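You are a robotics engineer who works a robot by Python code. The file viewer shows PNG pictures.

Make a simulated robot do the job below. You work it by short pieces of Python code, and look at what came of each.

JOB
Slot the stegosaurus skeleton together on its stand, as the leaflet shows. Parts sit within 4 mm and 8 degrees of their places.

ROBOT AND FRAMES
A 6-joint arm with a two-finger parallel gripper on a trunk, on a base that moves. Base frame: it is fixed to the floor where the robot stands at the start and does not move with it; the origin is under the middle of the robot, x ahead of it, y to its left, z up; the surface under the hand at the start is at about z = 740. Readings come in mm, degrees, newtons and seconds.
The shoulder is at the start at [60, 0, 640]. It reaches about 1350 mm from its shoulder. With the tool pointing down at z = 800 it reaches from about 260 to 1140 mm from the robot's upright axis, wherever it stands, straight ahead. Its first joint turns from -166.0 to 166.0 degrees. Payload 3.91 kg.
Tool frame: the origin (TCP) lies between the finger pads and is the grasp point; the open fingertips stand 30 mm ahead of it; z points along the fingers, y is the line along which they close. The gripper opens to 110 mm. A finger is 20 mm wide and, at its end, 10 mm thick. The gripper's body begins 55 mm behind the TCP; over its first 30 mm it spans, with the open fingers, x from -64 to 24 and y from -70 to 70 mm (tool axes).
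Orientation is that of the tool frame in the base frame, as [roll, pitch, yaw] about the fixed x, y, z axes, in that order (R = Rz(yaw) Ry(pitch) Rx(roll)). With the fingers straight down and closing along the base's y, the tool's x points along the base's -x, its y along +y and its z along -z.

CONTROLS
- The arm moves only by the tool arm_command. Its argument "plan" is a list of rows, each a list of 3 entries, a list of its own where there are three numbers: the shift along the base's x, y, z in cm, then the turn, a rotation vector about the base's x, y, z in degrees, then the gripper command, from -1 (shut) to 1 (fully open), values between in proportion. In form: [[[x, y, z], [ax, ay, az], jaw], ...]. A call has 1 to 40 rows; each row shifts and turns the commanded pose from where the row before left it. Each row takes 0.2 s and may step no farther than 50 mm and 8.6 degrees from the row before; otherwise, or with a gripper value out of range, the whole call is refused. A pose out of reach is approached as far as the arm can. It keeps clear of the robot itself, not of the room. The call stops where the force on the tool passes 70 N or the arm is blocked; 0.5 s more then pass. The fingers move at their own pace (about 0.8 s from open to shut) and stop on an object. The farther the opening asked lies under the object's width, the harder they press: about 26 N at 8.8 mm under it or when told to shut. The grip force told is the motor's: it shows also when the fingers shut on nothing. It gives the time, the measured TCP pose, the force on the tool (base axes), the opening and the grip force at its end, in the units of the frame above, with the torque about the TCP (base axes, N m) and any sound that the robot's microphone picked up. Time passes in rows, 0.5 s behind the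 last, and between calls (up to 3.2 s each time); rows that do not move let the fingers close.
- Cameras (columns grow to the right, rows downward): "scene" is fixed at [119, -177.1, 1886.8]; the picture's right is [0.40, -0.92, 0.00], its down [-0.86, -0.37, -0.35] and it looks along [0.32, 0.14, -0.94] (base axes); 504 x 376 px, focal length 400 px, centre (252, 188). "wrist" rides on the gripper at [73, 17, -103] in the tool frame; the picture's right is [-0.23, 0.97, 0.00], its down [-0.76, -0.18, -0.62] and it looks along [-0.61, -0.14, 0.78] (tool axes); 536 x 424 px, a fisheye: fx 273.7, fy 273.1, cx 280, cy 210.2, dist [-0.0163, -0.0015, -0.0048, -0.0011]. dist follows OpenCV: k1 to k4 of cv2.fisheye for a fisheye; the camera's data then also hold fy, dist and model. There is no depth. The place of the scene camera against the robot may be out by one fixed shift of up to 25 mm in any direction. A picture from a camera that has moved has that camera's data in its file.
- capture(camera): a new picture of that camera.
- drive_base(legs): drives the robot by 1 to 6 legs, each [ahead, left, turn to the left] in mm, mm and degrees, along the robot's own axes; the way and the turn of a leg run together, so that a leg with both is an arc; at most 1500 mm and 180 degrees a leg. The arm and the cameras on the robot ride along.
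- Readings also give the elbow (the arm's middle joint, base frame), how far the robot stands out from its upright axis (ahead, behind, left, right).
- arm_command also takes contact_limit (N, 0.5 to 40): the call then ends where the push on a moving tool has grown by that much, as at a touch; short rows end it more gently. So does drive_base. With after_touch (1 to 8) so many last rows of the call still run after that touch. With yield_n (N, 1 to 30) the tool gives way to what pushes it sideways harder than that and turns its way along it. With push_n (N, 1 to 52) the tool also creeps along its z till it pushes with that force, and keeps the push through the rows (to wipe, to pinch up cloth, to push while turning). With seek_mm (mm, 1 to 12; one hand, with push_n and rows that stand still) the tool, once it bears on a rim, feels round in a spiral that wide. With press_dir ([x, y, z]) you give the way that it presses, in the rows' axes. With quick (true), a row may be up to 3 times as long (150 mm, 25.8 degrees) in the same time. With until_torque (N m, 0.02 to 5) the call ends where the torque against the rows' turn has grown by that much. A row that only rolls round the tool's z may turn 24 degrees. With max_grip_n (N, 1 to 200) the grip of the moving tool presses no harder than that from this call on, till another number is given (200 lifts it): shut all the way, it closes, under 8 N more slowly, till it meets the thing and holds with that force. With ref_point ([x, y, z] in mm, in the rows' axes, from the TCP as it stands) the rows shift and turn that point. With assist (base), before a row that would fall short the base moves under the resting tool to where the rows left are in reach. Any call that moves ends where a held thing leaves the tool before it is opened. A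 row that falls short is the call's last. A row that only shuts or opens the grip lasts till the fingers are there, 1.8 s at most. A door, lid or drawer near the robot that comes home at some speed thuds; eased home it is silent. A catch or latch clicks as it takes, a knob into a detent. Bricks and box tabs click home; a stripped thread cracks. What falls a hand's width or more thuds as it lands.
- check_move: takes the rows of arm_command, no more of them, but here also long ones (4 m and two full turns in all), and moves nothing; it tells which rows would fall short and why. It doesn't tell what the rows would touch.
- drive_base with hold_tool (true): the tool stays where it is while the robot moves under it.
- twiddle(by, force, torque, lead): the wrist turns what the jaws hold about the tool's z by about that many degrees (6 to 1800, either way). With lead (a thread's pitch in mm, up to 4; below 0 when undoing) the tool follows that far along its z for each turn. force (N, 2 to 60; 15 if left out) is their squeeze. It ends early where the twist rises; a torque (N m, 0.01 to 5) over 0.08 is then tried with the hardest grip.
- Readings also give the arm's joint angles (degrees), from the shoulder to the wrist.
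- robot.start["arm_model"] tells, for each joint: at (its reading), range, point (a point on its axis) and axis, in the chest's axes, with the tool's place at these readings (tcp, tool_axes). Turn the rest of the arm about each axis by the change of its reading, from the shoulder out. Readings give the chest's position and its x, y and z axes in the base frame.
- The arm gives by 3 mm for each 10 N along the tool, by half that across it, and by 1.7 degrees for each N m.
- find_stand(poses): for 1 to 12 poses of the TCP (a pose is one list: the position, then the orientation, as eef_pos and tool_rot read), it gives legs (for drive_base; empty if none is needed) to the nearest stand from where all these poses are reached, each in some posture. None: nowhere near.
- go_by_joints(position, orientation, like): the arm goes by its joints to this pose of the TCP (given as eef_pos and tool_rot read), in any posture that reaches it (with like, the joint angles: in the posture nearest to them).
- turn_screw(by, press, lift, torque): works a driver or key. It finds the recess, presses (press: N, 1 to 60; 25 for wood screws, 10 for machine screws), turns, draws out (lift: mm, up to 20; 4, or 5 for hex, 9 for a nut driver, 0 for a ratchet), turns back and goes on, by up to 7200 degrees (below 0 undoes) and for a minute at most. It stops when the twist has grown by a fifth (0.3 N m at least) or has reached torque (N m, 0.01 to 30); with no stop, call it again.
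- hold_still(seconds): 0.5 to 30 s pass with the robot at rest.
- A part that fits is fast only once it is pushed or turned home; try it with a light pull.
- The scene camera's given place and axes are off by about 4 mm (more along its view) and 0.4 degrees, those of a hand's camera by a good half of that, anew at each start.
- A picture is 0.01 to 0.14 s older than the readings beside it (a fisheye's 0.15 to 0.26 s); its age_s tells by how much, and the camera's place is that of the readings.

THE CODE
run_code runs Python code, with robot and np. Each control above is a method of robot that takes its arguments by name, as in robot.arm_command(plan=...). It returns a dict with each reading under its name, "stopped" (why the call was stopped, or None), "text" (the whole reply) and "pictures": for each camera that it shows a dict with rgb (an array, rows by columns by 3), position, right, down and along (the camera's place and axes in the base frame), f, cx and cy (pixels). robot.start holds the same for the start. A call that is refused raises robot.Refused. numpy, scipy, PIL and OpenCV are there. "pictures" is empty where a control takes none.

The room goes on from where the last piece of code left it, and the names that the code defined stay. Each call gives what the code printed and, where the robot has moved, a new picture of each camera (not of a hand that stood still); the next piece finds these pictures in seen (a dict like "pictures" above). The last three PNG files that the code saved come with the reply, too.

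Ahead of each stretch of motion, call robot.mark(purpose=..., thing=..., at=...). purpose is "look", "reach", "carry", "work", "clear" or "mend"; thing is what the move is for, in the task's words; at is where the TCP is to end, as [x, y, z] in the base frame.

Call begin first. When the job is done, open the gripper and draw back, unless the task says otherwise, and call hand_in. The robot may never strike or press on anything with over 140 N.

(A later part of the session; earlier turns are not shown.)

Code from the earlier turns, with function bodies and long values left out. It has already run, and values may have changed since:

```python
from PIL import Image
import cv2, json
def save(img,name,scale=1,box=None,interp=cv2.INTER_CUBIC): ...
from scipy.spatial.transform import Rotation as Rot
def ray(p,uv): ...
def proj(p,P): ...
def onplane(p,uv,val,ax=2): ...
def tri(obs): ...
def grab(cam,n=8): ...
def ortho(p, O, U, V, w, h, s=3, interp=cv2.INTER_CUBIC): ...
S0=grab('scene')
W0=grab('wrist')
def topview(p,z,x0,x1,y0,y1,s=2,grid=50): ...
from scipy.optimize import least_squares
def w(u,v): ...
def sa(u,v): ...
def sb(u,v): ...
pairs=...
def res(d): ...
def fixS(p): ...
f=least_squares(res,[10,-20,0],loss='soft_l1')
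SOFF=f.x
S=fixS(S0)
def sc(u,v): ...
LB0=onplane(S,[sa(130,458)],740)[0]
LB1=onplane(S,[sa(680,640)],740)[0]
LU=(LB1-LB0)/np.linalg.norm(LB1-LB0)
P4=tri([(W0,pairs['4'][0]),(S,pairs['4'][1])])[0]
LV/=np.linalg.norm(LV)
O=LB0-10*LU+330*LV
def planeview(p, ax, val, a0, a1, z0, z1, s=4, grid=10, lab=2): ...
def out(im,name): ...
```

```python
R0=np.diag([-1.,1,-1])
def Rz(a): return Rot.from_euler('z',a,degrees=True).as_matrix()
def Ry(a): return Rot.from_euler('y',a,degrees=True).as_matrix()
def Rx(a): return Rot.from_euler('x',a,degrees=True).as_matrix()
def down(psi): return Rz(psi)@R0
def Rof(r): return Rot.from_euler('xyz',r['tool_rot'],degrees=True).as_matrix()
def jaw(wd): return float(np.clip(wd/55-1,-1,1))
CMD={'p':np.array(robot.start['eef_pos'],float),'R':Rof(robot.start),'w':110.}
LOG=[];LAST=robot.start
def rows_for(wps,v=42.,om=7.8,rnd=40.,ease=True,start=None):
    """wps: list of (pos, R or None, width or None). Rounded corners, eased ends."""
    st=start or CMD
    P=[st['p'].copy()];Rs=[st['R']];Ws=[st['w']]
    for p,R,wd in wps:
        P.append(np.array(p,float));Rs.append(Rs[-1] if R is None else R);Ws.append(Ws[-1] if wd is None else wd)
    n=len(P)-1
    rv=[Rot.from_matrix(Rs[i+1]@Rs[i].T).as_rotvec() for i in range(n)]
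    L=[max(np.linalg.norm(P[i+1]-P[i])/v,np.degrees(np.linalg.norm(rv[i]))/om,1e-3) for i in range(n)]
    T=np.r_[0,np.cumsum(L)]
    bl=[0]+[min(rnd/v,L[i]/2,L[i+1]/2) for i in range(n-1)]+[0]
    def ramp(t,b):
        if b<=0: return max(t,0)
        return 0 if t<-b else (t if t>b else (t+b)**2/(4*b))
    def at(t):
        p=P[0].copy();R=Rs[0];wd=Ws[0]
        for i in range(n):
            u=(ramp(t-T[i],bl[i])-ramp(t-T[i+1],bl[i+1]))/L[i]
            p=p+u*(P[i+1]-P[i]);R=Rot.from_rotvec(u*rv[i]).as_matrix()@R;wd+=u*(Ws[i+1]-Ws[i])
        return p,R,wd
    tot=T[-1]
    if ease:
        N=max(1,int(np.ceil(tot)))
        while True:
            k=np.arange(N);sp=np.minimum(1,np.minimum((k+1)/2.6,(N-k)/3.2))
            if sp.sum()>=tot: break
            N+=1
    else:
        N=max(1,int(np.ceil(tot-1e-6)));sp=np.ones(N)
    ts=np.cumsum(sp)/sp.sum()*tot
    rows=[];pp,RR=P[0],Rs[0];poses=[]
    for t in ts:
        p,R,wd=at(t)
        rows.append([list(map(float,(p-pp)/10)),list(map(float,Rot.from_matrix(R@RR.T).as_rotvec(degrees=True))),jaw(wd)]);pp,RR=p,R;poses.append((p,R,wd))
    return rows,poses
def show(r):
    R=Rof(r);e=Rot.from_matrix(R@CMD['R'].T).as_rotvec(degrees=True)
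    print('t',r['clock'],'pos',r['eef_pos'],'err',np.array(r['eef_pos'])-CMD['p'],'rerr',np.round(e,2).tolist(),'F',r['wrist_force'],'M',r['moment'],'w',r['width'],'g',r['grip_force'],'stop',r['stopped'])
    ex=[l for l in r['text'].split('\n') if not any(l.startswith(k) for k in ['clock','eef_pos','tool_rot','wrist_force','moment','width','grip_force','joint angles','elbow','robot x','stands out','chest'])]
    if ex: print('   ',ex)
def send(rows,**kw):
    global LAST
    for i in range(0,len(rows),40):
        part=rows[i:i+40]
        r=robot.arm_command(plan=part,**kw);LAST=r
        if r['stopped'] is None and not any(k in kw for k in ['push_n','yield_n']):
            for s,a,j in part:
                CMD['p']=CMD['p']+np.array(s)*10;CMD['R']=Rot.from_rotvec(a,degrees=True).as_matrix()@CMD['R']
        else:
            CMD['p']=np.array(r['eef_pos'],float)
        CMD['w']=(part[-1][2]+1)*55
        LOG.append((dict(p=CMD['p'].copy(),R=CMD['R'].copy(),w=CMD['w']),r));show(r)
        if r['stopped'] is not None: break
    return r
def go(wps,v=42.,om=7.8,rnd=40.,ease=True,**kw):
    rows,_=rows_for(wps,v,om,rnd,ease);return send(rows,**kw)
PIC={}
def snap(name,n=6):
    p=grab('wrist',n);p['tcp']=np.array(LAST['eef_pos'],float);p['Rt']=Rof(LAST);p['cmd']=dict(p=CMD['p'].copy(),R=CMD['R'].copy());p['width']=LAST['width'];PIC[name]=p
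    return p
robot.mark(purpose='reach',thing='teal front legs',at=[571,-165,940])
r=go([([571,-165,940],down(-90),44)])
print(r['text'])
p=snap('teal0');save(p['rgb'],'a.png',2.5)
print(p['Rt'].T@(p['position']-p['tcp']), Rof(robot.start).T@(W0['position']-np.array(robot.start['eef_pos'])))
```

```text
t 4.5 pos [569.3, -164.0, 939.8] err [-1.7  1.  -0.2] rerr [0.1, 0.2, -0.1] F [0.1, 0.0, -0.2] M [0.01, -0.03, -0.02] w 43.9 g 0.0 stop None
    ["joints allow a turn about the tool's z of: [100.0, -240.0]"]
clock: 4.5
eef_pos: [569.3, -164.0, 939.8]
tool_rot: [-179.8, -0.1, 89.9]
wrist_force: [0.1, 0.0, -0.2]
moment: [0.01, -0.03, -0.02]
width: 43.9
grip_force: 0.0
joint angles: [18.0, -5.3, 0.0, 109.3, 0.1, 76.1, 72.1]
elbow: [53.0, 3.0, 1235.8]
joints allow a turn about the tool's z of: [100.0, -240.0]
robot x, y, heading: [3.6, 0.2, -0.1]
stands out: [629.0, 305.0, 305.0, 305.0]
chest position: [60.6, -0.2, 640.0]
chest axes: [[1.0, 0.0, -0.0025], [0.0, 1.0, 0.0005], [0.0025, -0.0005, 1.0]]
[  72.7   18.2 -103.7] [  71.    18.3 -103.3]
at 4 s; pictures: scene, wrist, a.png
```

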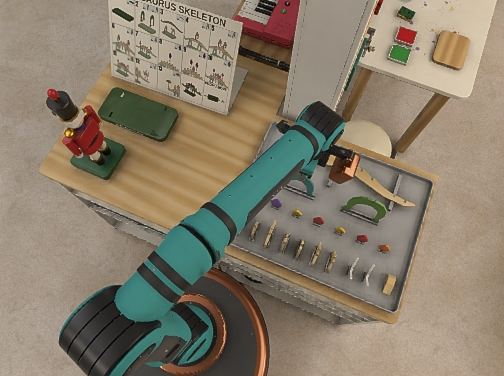

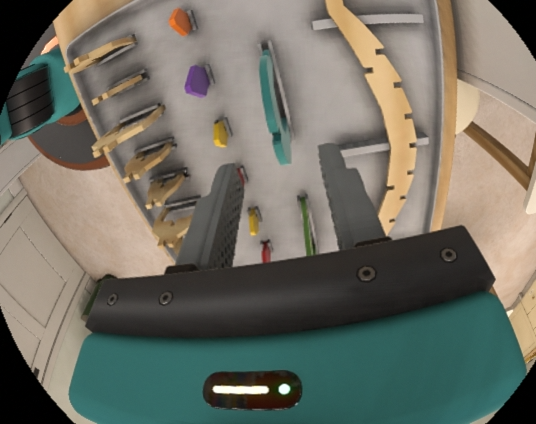

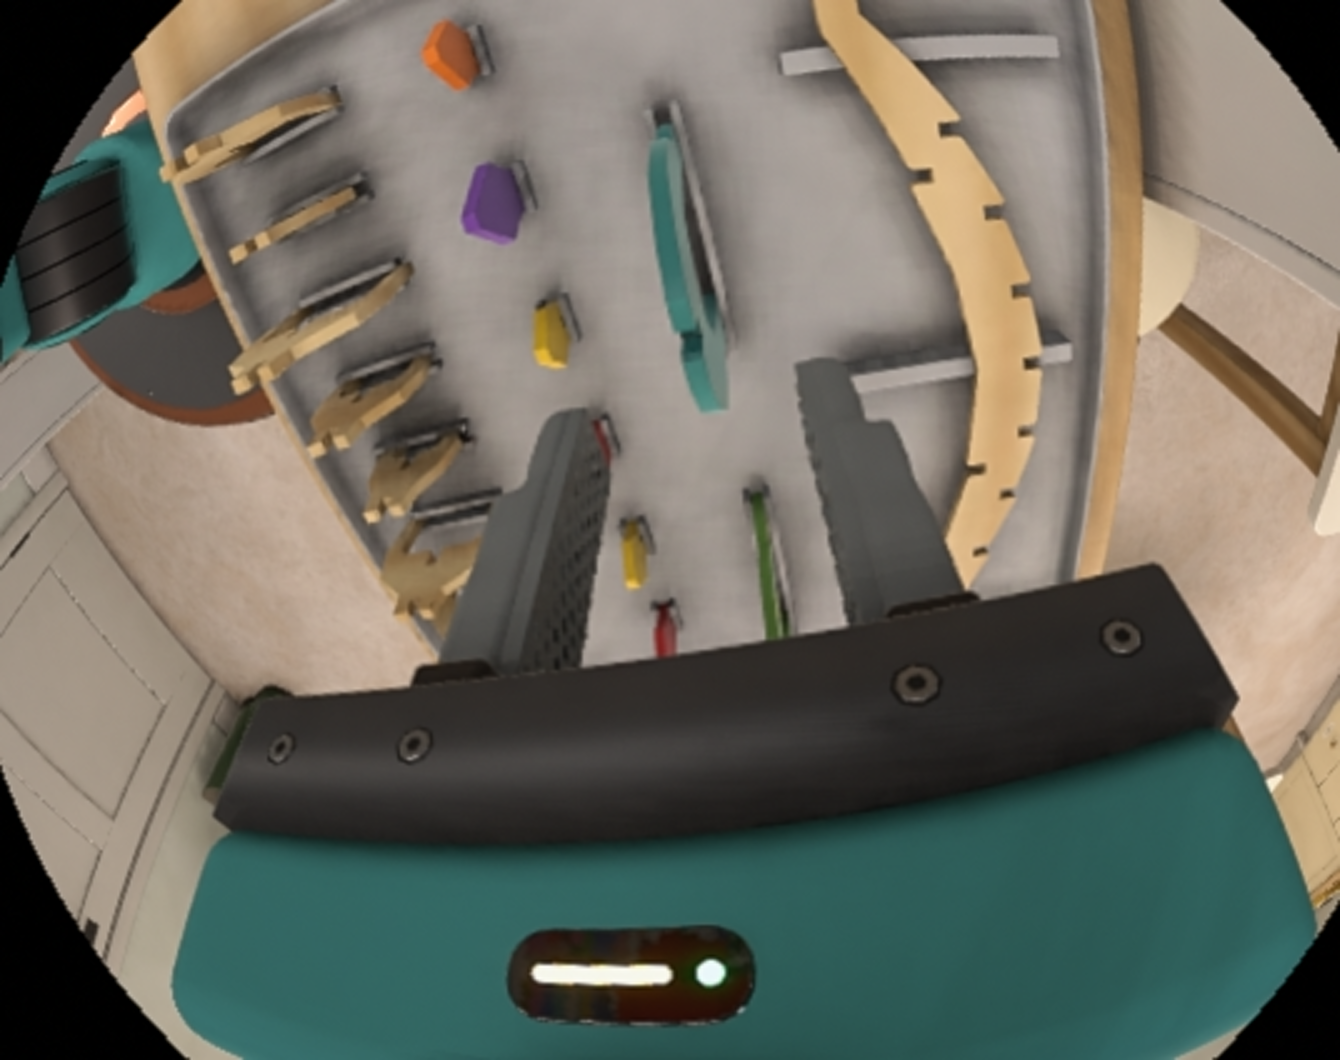

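```python
a=np.radians(13.13);b=np.radians(38.51)
MP=np.array([75*np.cos(a),75*np.sin(a),-103.])
MR=np.array([[-np.sin(a),np.cos(a),0],[-np.cos(b)*np.cos(a),-np.cos(b)*np.sin(a),-np.sin(b)],[-np.sin(b)*np.cos(a),-np.sin(b)*np.sin(a),np.cos(b)]])
def orth(M):
    u,s,vt=np.linalg.svd(M);return u@vt
def toolpose(p):
    M=orth(np.stack([p['right'],p['down'],p['along']]));R=M.T@MR
    return p['position']-R@MP,R
W0['tcp']=np.array(robot.start['eef_pos']);W0['Rt']=Rof(robot.start);W0['width']=109.9;W0['cmd']=dict(p=W0['tcp'],R=W0['Rt']);PIC['start']=W0
for k,p in PIC.items():
    t,R=toolpose(p);print(k,t,p['tcp'],np.round(Rot.from_matrix(R@p['cmd']['R'].T).as_rotvec(degrees=True),2).tolist(),np.round(Rot.from_matrix(p['Rt']@p['cmd']['R'].T).as_rotvec(degrees=True),2).tolist())
def toolcam(p,dp=np.zeros(3),dr=np.zeros(3)):
    q=dict(p);M=MR@Rot.from_rotvec(dr,degrees=True).as_matrix().T
    q['position']=MP+dp;q['right'],q['down'],q['along']=M;return q
def crop(p,box,s,lines=(),pts=(),gain=1.,gamma=1.,ticks=True):
    x0,y0,x1,y1=box
    src=p.get('f32',p['rgb']).astype(np.float32)
    u,v=np.meshgrid((np.arange(int((x1-x0)*s)))/s+x0,(np.arange(int((y1-y0)*s)))/s+y0)
    im=cv2.remap(src,u.astype(np.float32),v.astype(np.float32),cv2.INTER_CUBIC)
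    im=np.ascontiguousarray(np.clip(255*(np.clip(im*gain,0,255)/255)**gamma,0,255).astype(np.uint8))
    for L in lines:
        col=(255,0,0)
        if isinstance(L,tuple): L,col=L
        L=np.array(L,float);D=np.concatenate([np.linspace(L[i],L[i+1],8) for i in range(len(L)-1)])
        q=(proj(p,D)-[x0,y0])*s
        cv2.polylines(im,[np.round(q*16).astype(np.int32)],False,col,1,cv2.LINE_AA,4)
    for P in pts:
        q=(proj(p,P)-[x0,y0])*s;cv2.drawMarker(im,tuple(int(round(c)) for c in q),(255,0,255),cv2.MARKER_CROSS,10,1)
    if ticks:
        st=10 if s>=4 else 20
        for x in range(int(np.ceil(x0/st)*st),int(x1),st): cv2.line(im,(int((x-x0)*s),0),(int((x-x0)*s),6),(0,0,255),1);cv2.putText(im,str(x),(int((x-x0)*s)-10,17),0,.38,(0,0,255),1)
        for y in range(int(np.ceil(y0/st)*st),int(y1),st): cv2.line(im,(0,int((y-y0)*s)),(6,int((y-y0)*s)),(0,0,255),1);cv2.putText(im,str(y),(8,int((y-y0)*s)+4),0,.38,(0,0,255),1)
    return im
def fingers(wd):
    L=[]
    for sg in(-1,1):
        y=sg*wd/2;y2=sg*(wd/2+10)
        L+=[[[10,y,-55],[10,y,30],[-10,y,30],[-10,y,-55]],[[10,y,30],[10,y2,30],[10,y2,0]]]
    return L
out(crop(toolcam(PIC['teal0']),(160,130,400,290),6,fingers(43.9),gamma=.7),'a.png')
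out(crop(toolcam(W0),(100,120,500,290),3.6,fingers(109.9),gamma=.7),'b.png')
out(crop(PIC['teal0'],(230,30,330,175),8),'c.png')
```

```text
teal0 [ 570.5 -164.4  940.6] [ 569.3 -164.   939.8] [0.05, 0.26, 0.0] [0.1, 0.2, -0.1]
start [ 595.4   -3.2 1041.6] [ 593.4   -4.4 1041.3] [-0.02, -0.0, 0.0] [0.0, 0.0, 0.0]
at 4 s; pictures: a.png, b.png, c.png
```

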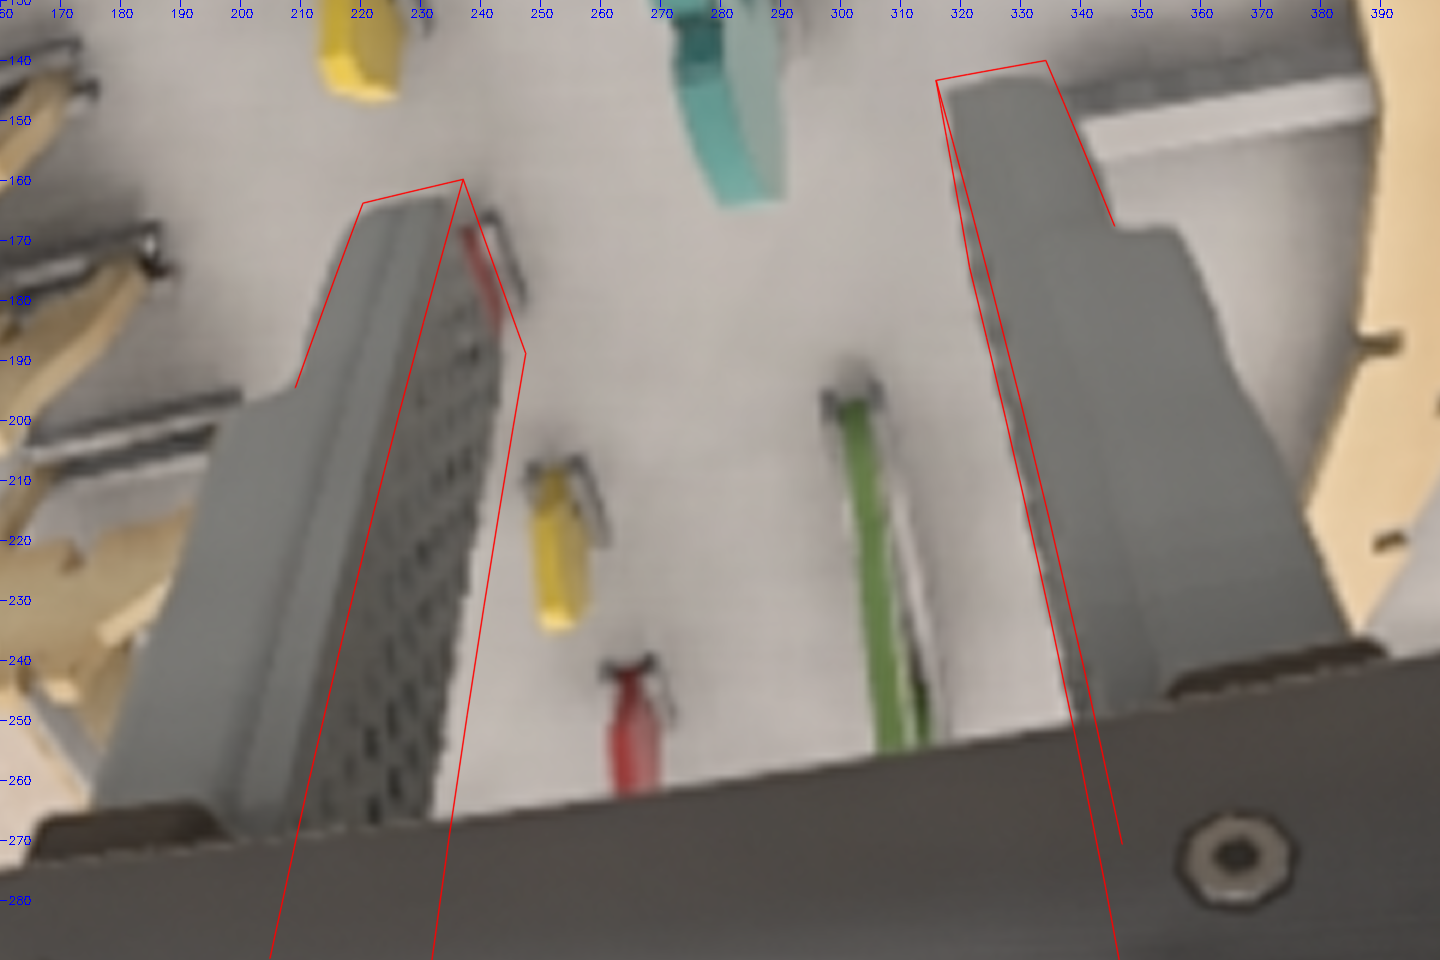

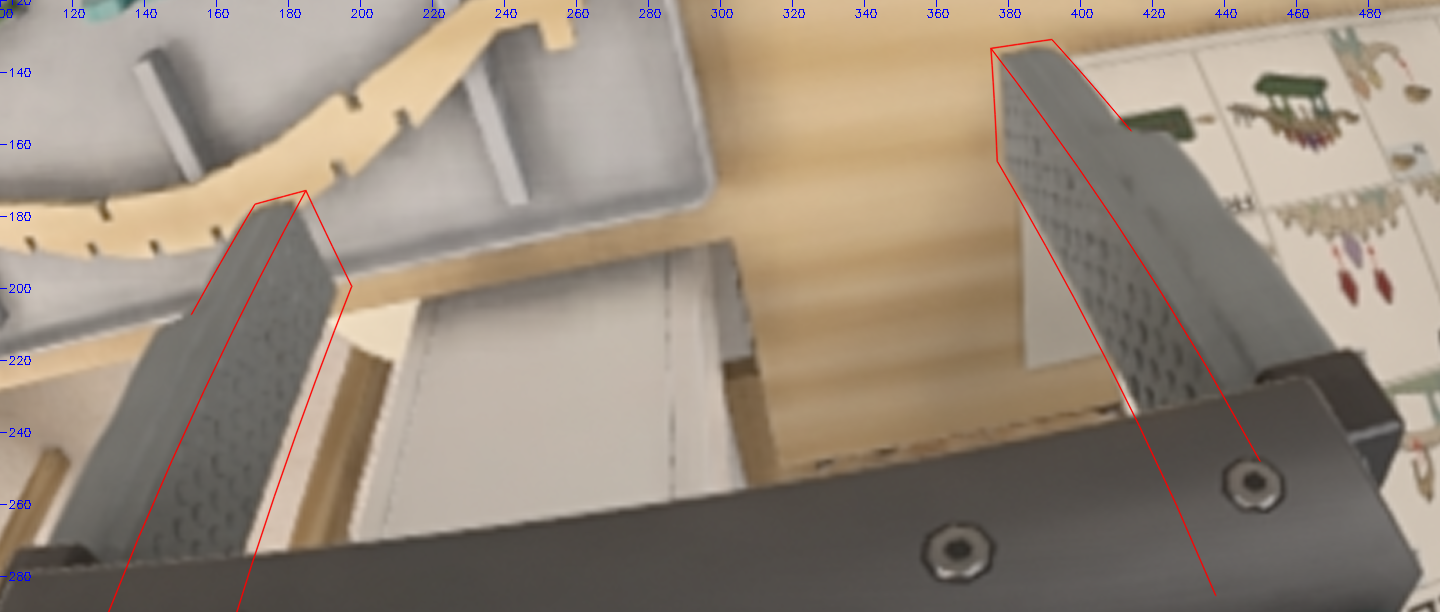

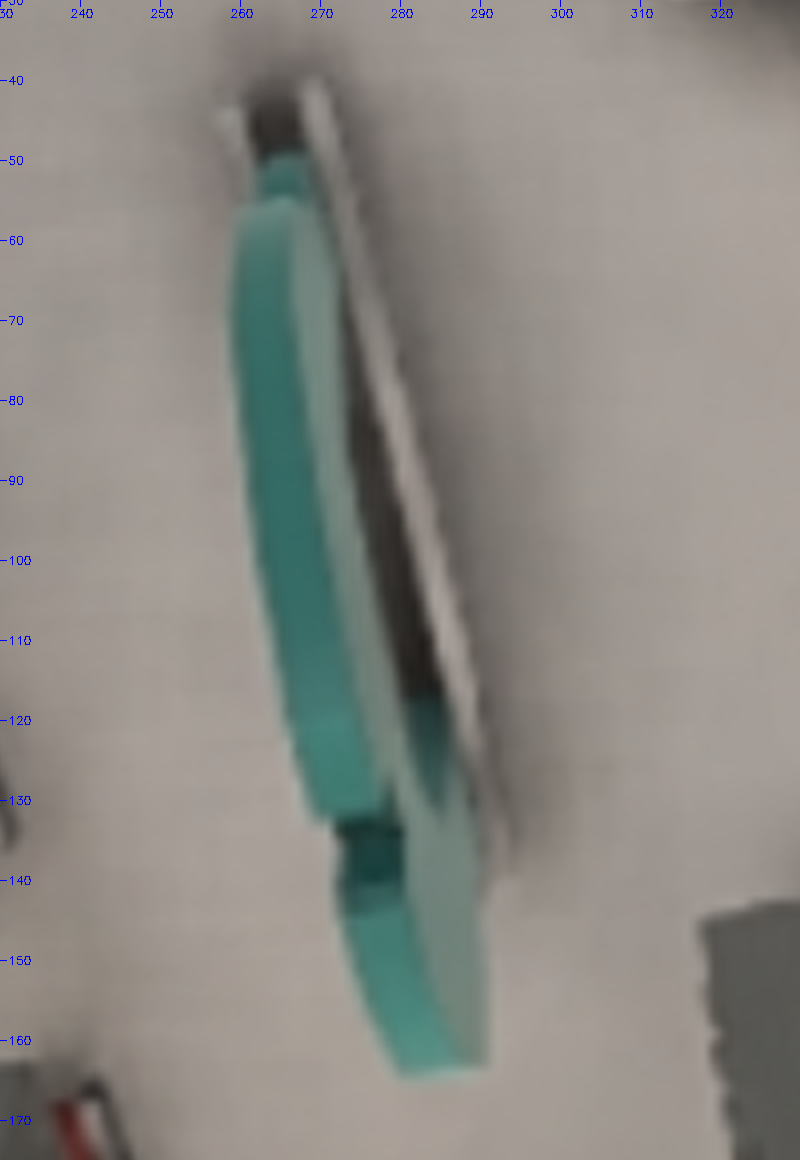

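```python
out(crop(W0,(115,65,220,135),13),'a.png')
out(crop(PIC['teal0'],(255,115,305,170),18),'b.png')
S1=fixS(grab('scene',4))
out(ortho(S1,O,LU,-LV,480,340,3),'c.png')
```

```text
at 4 s; pictures: a.png, b.png, c.png
```

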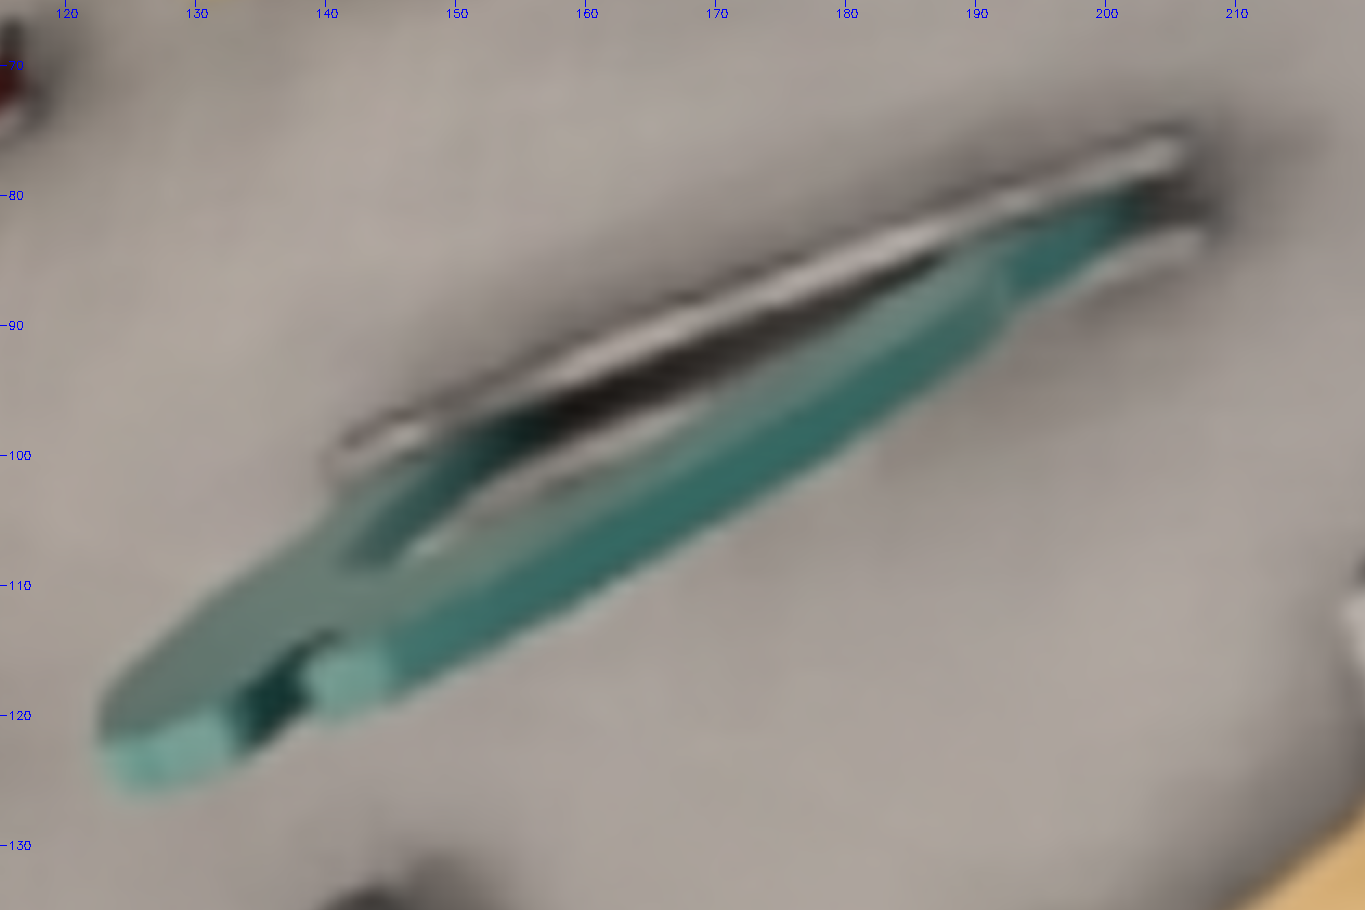

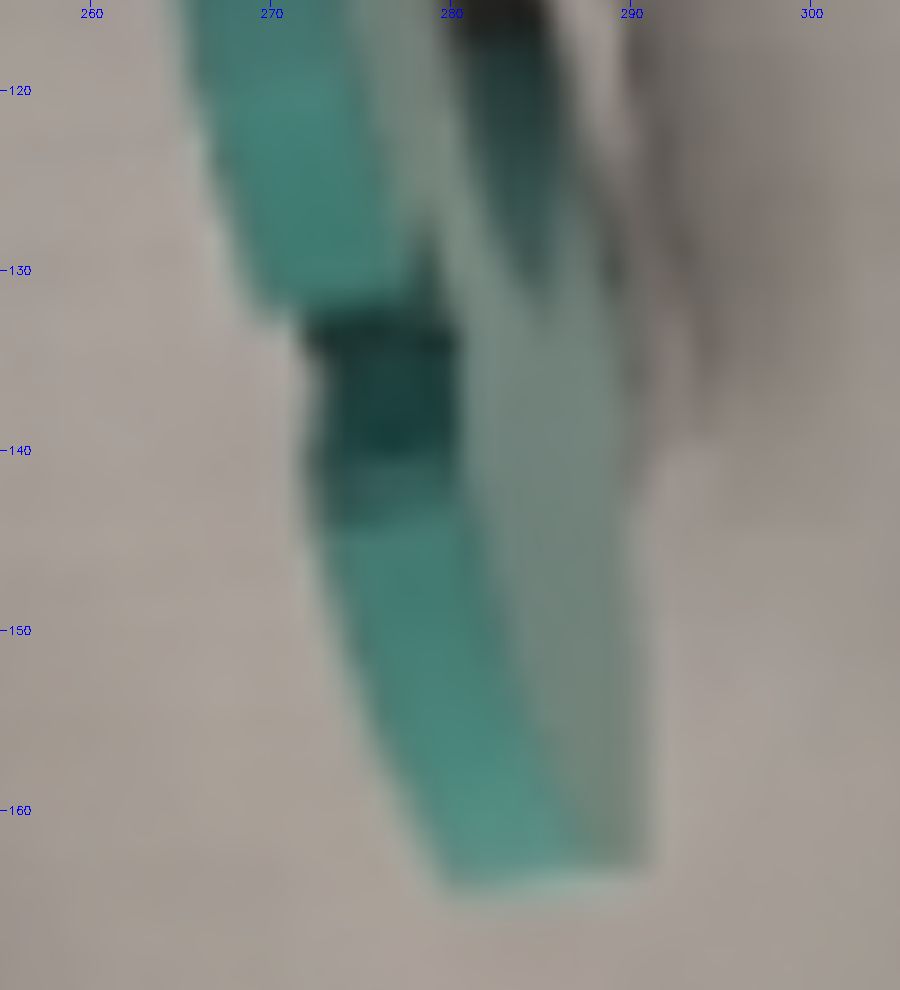

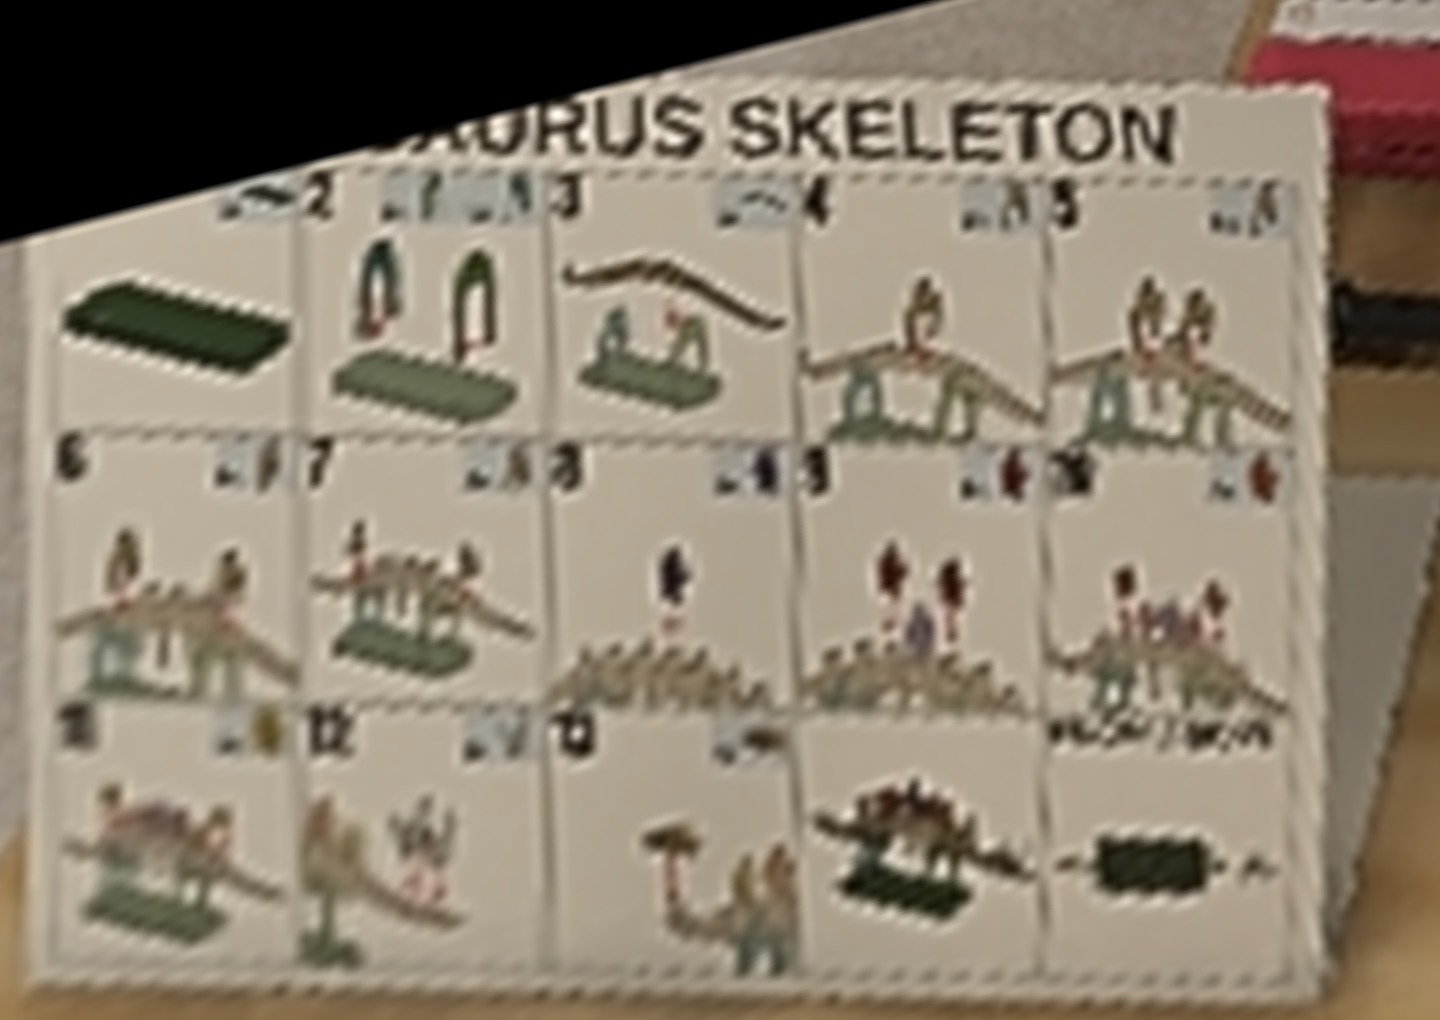

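```python
T0=PIC['teal0']
print(tri([(T0,(276.7,144.0)),(W0,(132.6,121.4))]))
print(tri([(T0,(273.3,131.7)),(W0,(138.8,117.9))]))
print('foot',tri([(T0,(265.3,49.3)),(W0,(202.3,81.0))]))
print('rail end+x',tri([(T0,(269.0,40.0)),(W0,(207.5,83.3))]))
print('rail end-x',tri([(T0,(258.5,43.0)),(W0,(206,76.3))]))
print('n1',tri([(T0,(369,70)),(W0,(197.8,148.3))]))
out(topview(T0,766,600,780,-380,-40,4,20),'a.png')
out(topview(W0,766,600,780,-380,-40,4,20),'b.png')
```

```text
(array([ 567.9, -164.3,  879.8]), [array([-0.2,  0.5]), array([0.3, 0.1])])
(array([ 567.4, -156.3,  877.3]), [array([-0.3,  0.7]), array([0.4, 0.1])])
foot (array([ 567.3, -109.8,  759.9]), [array([-0.2,  0.1]), array([0. , 0.2])])
rail end+x (array([ 572.9, -101.2,  766. ]), [array([-0.8,  0.6]), array([0.4, 0.5])])
rail end-x (array([ 562.3, -101.6,  761.6]), [array([-0.4,  0.3]), array([0.2, 0.3])])
n1 (array([ 662.3, -146.8,  777.2]), [array([-0.6,  0.2]), array([0.2, 0.4])])
at 4 s; pictures: a.png, b.png
```

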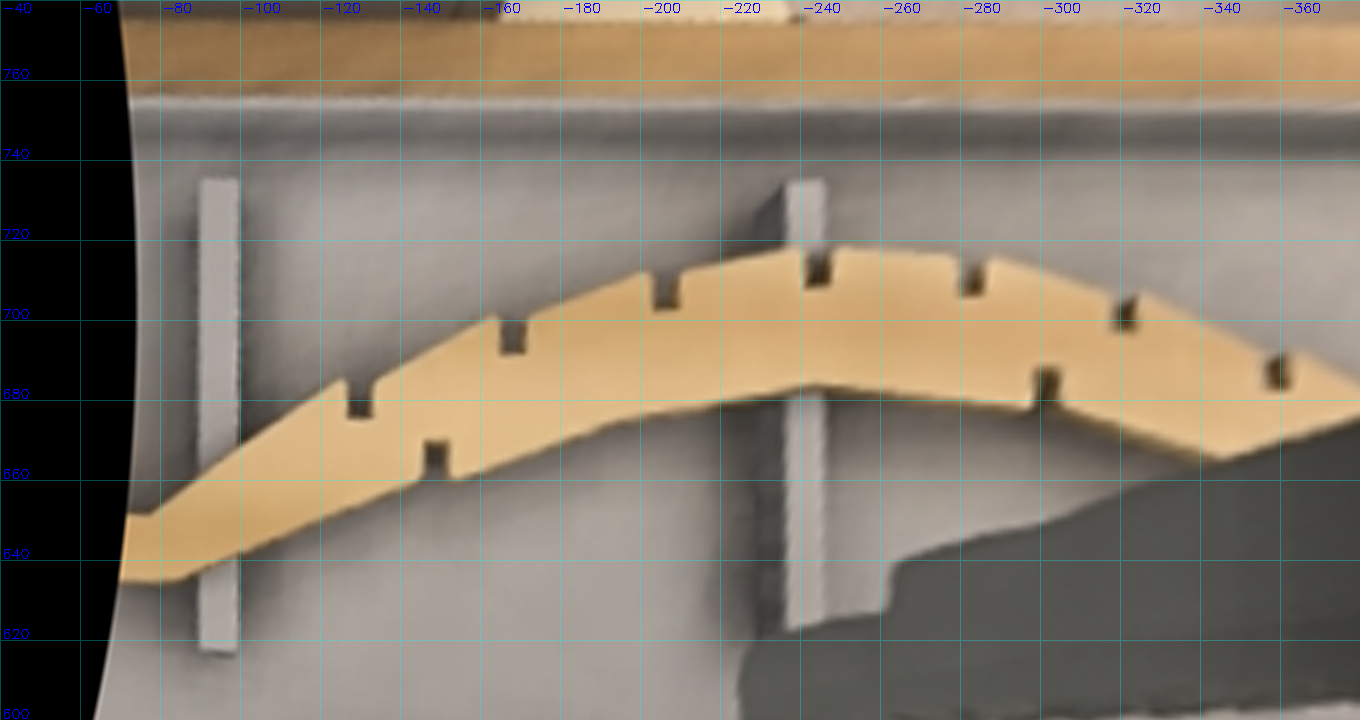

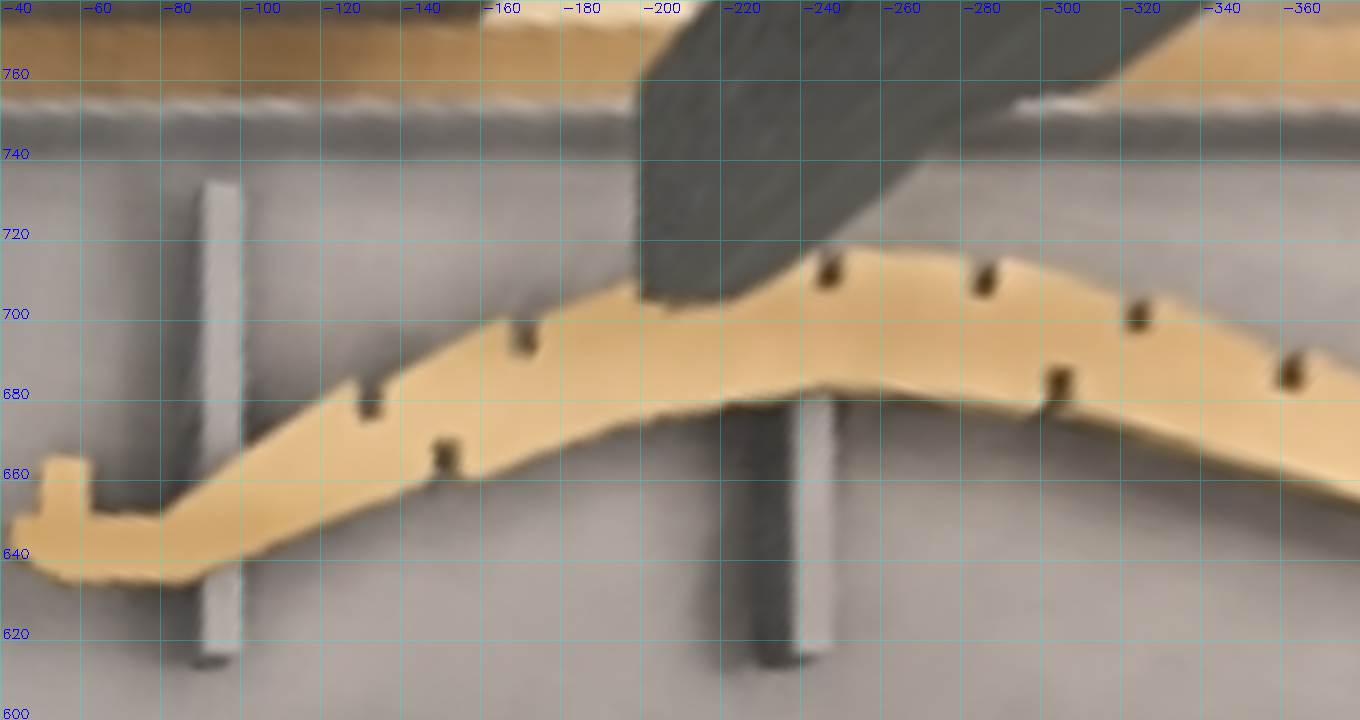

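```python
robot.mark(purpose='reach',thing='teal front legs',at=[568,-162,866])
r=go([([568,-162,915],None,30),([568,-162,866],None,24)],v=25)
p=snap('teal1');print(toolpose(p)[0])
out(crop(p,(0,0,536,300),2.7),'a.png')
out(crop(p,(200,20,360,280),4),'b.png')
```

```text
t 6.0 pos [567.8, -160.7, 866.0] err [-0.2  1.3  0. ] rerr [0.0, 0.2, -0.2] F [-0.4, -0.1, -0.4] M [-0.01, -0.04, 0.02] w 24.1 g 0.0 stop None
    ["joints allow a turn about the tool's z of: [100.0, -240.0]"]
[ 567.1 -160.6  867.3]
at 6 s; pictures: scene, wrist, a.png, b.png
```

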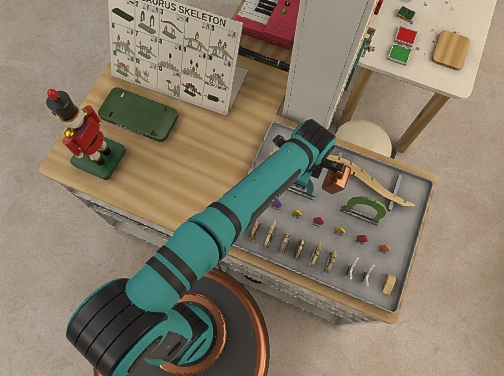

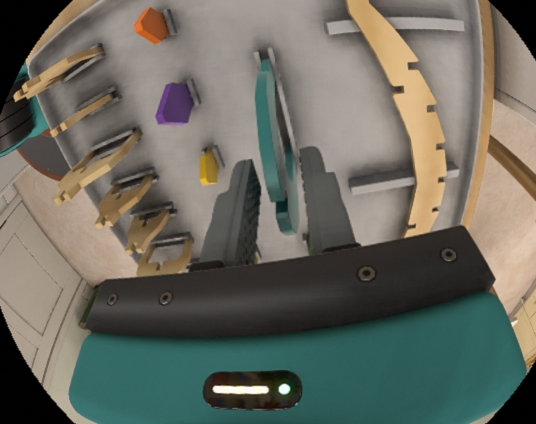

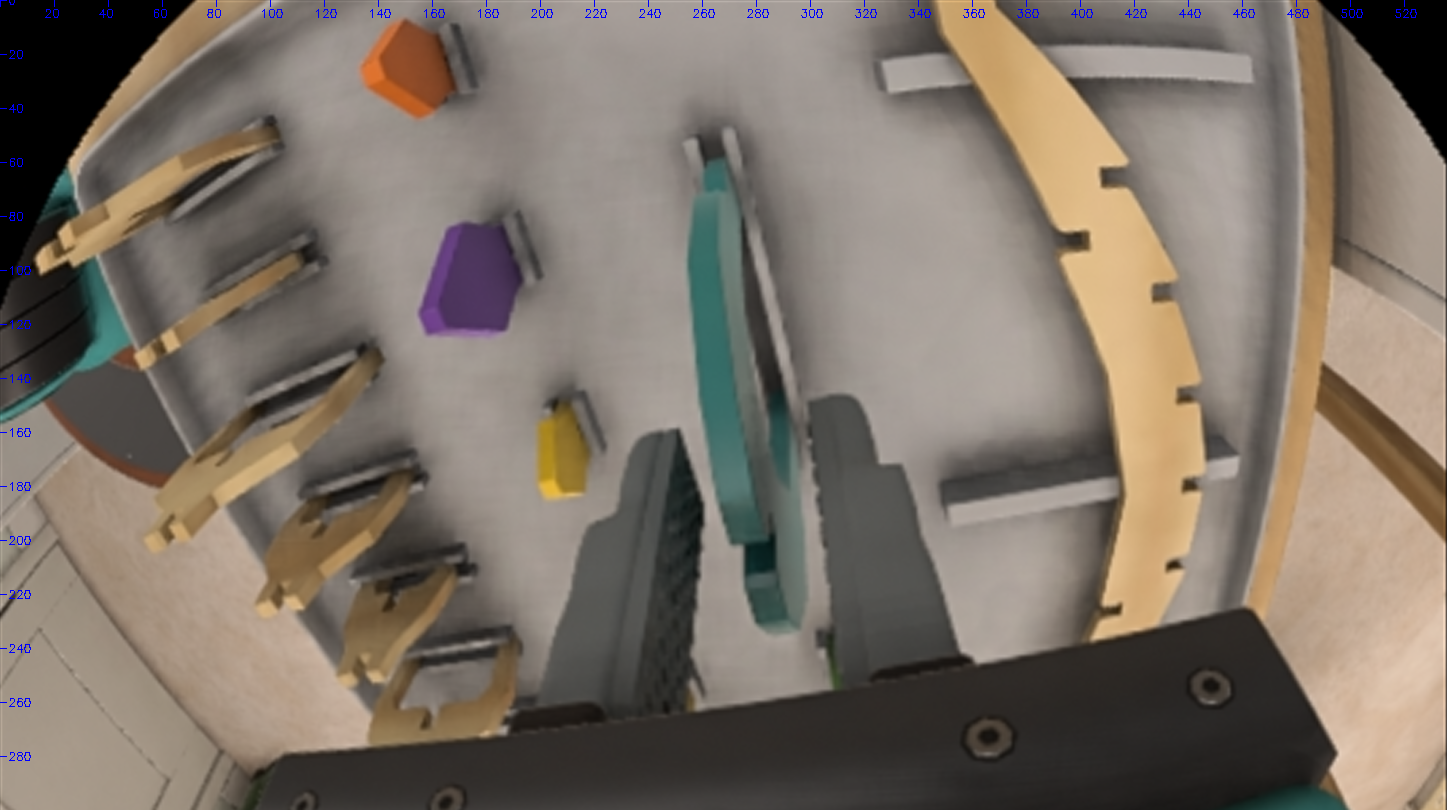

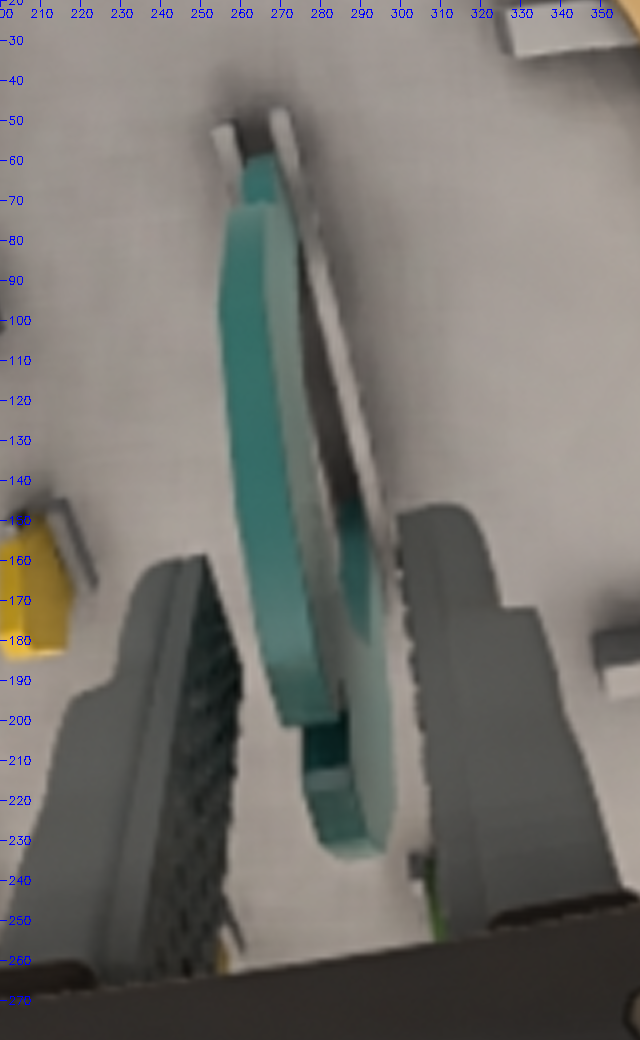

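```python
T1=PIC['teal1']
out(crop(T1,(255,175,310,245),14,gamma=.8),'a.png')
for nm,o in {'far':[(T0,(276.7,144.0)),(T1,(281.5,216.3)),(W0,(132.6,121.4))],'farlow':[(T0,(276.5,140.3)),(T1,(281.2,212.3))],'near':[(T0,(273.3,131.9)),(T1,(277.0,201.0)),(W0,(138.8,117.9))],'foot':[(T0,(265.3,49.3)),(T1,(265,58.8)),(W0,(202.3,81.0))]}.items():
    print(nm,tri(o[:2]),tri(o))
out(np.concatenate([topview(T1,768,620,750,-340,-60,5,20),topview(T0,768,620,750,-340,-60,5,20)]),'b.png')
```

```text
far (array([ 566.8, -167. ,  872.6]), [array([-0.7,  0. ]), array([ 1. , -0.1])]) (array([ 567.6, -165.1,  876.9]), [array([-0.3, -0.1]), array([1.8, 2.6]), array([ 0.8, -0.8])])
farlow (array([ 567.4, -163.8,  873.7]), [array([-0.7,  0. ]), array([ 1.1, -0.1])]) (array([ 567.4, -163.8,  873.7]), [array([-0.7,  0. ]), array([ 1.1, -0.1])])
near (array([ 566.9, -157.6,  873.1]), [array([-0.5,  0. ]), array([ 0.8, -0.1])]) (array([ 567.2, -156.7,  875.7]), [array([-0.4,  0.2]), array([1.2, 1.7]), array([ 0.6, -0.4])])
foot (array([ 563.2, -113.8,  703.3]), [array([-0.1,  0.4]), array([ 0.2, -0.5])]) (array([ 567.4, -109.3,  760.2]), [array([-0.3, -0.3]), array([0., 1.]), array([0.3, 0.2])])
at 6 s; pictures: a.png, b.png
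```

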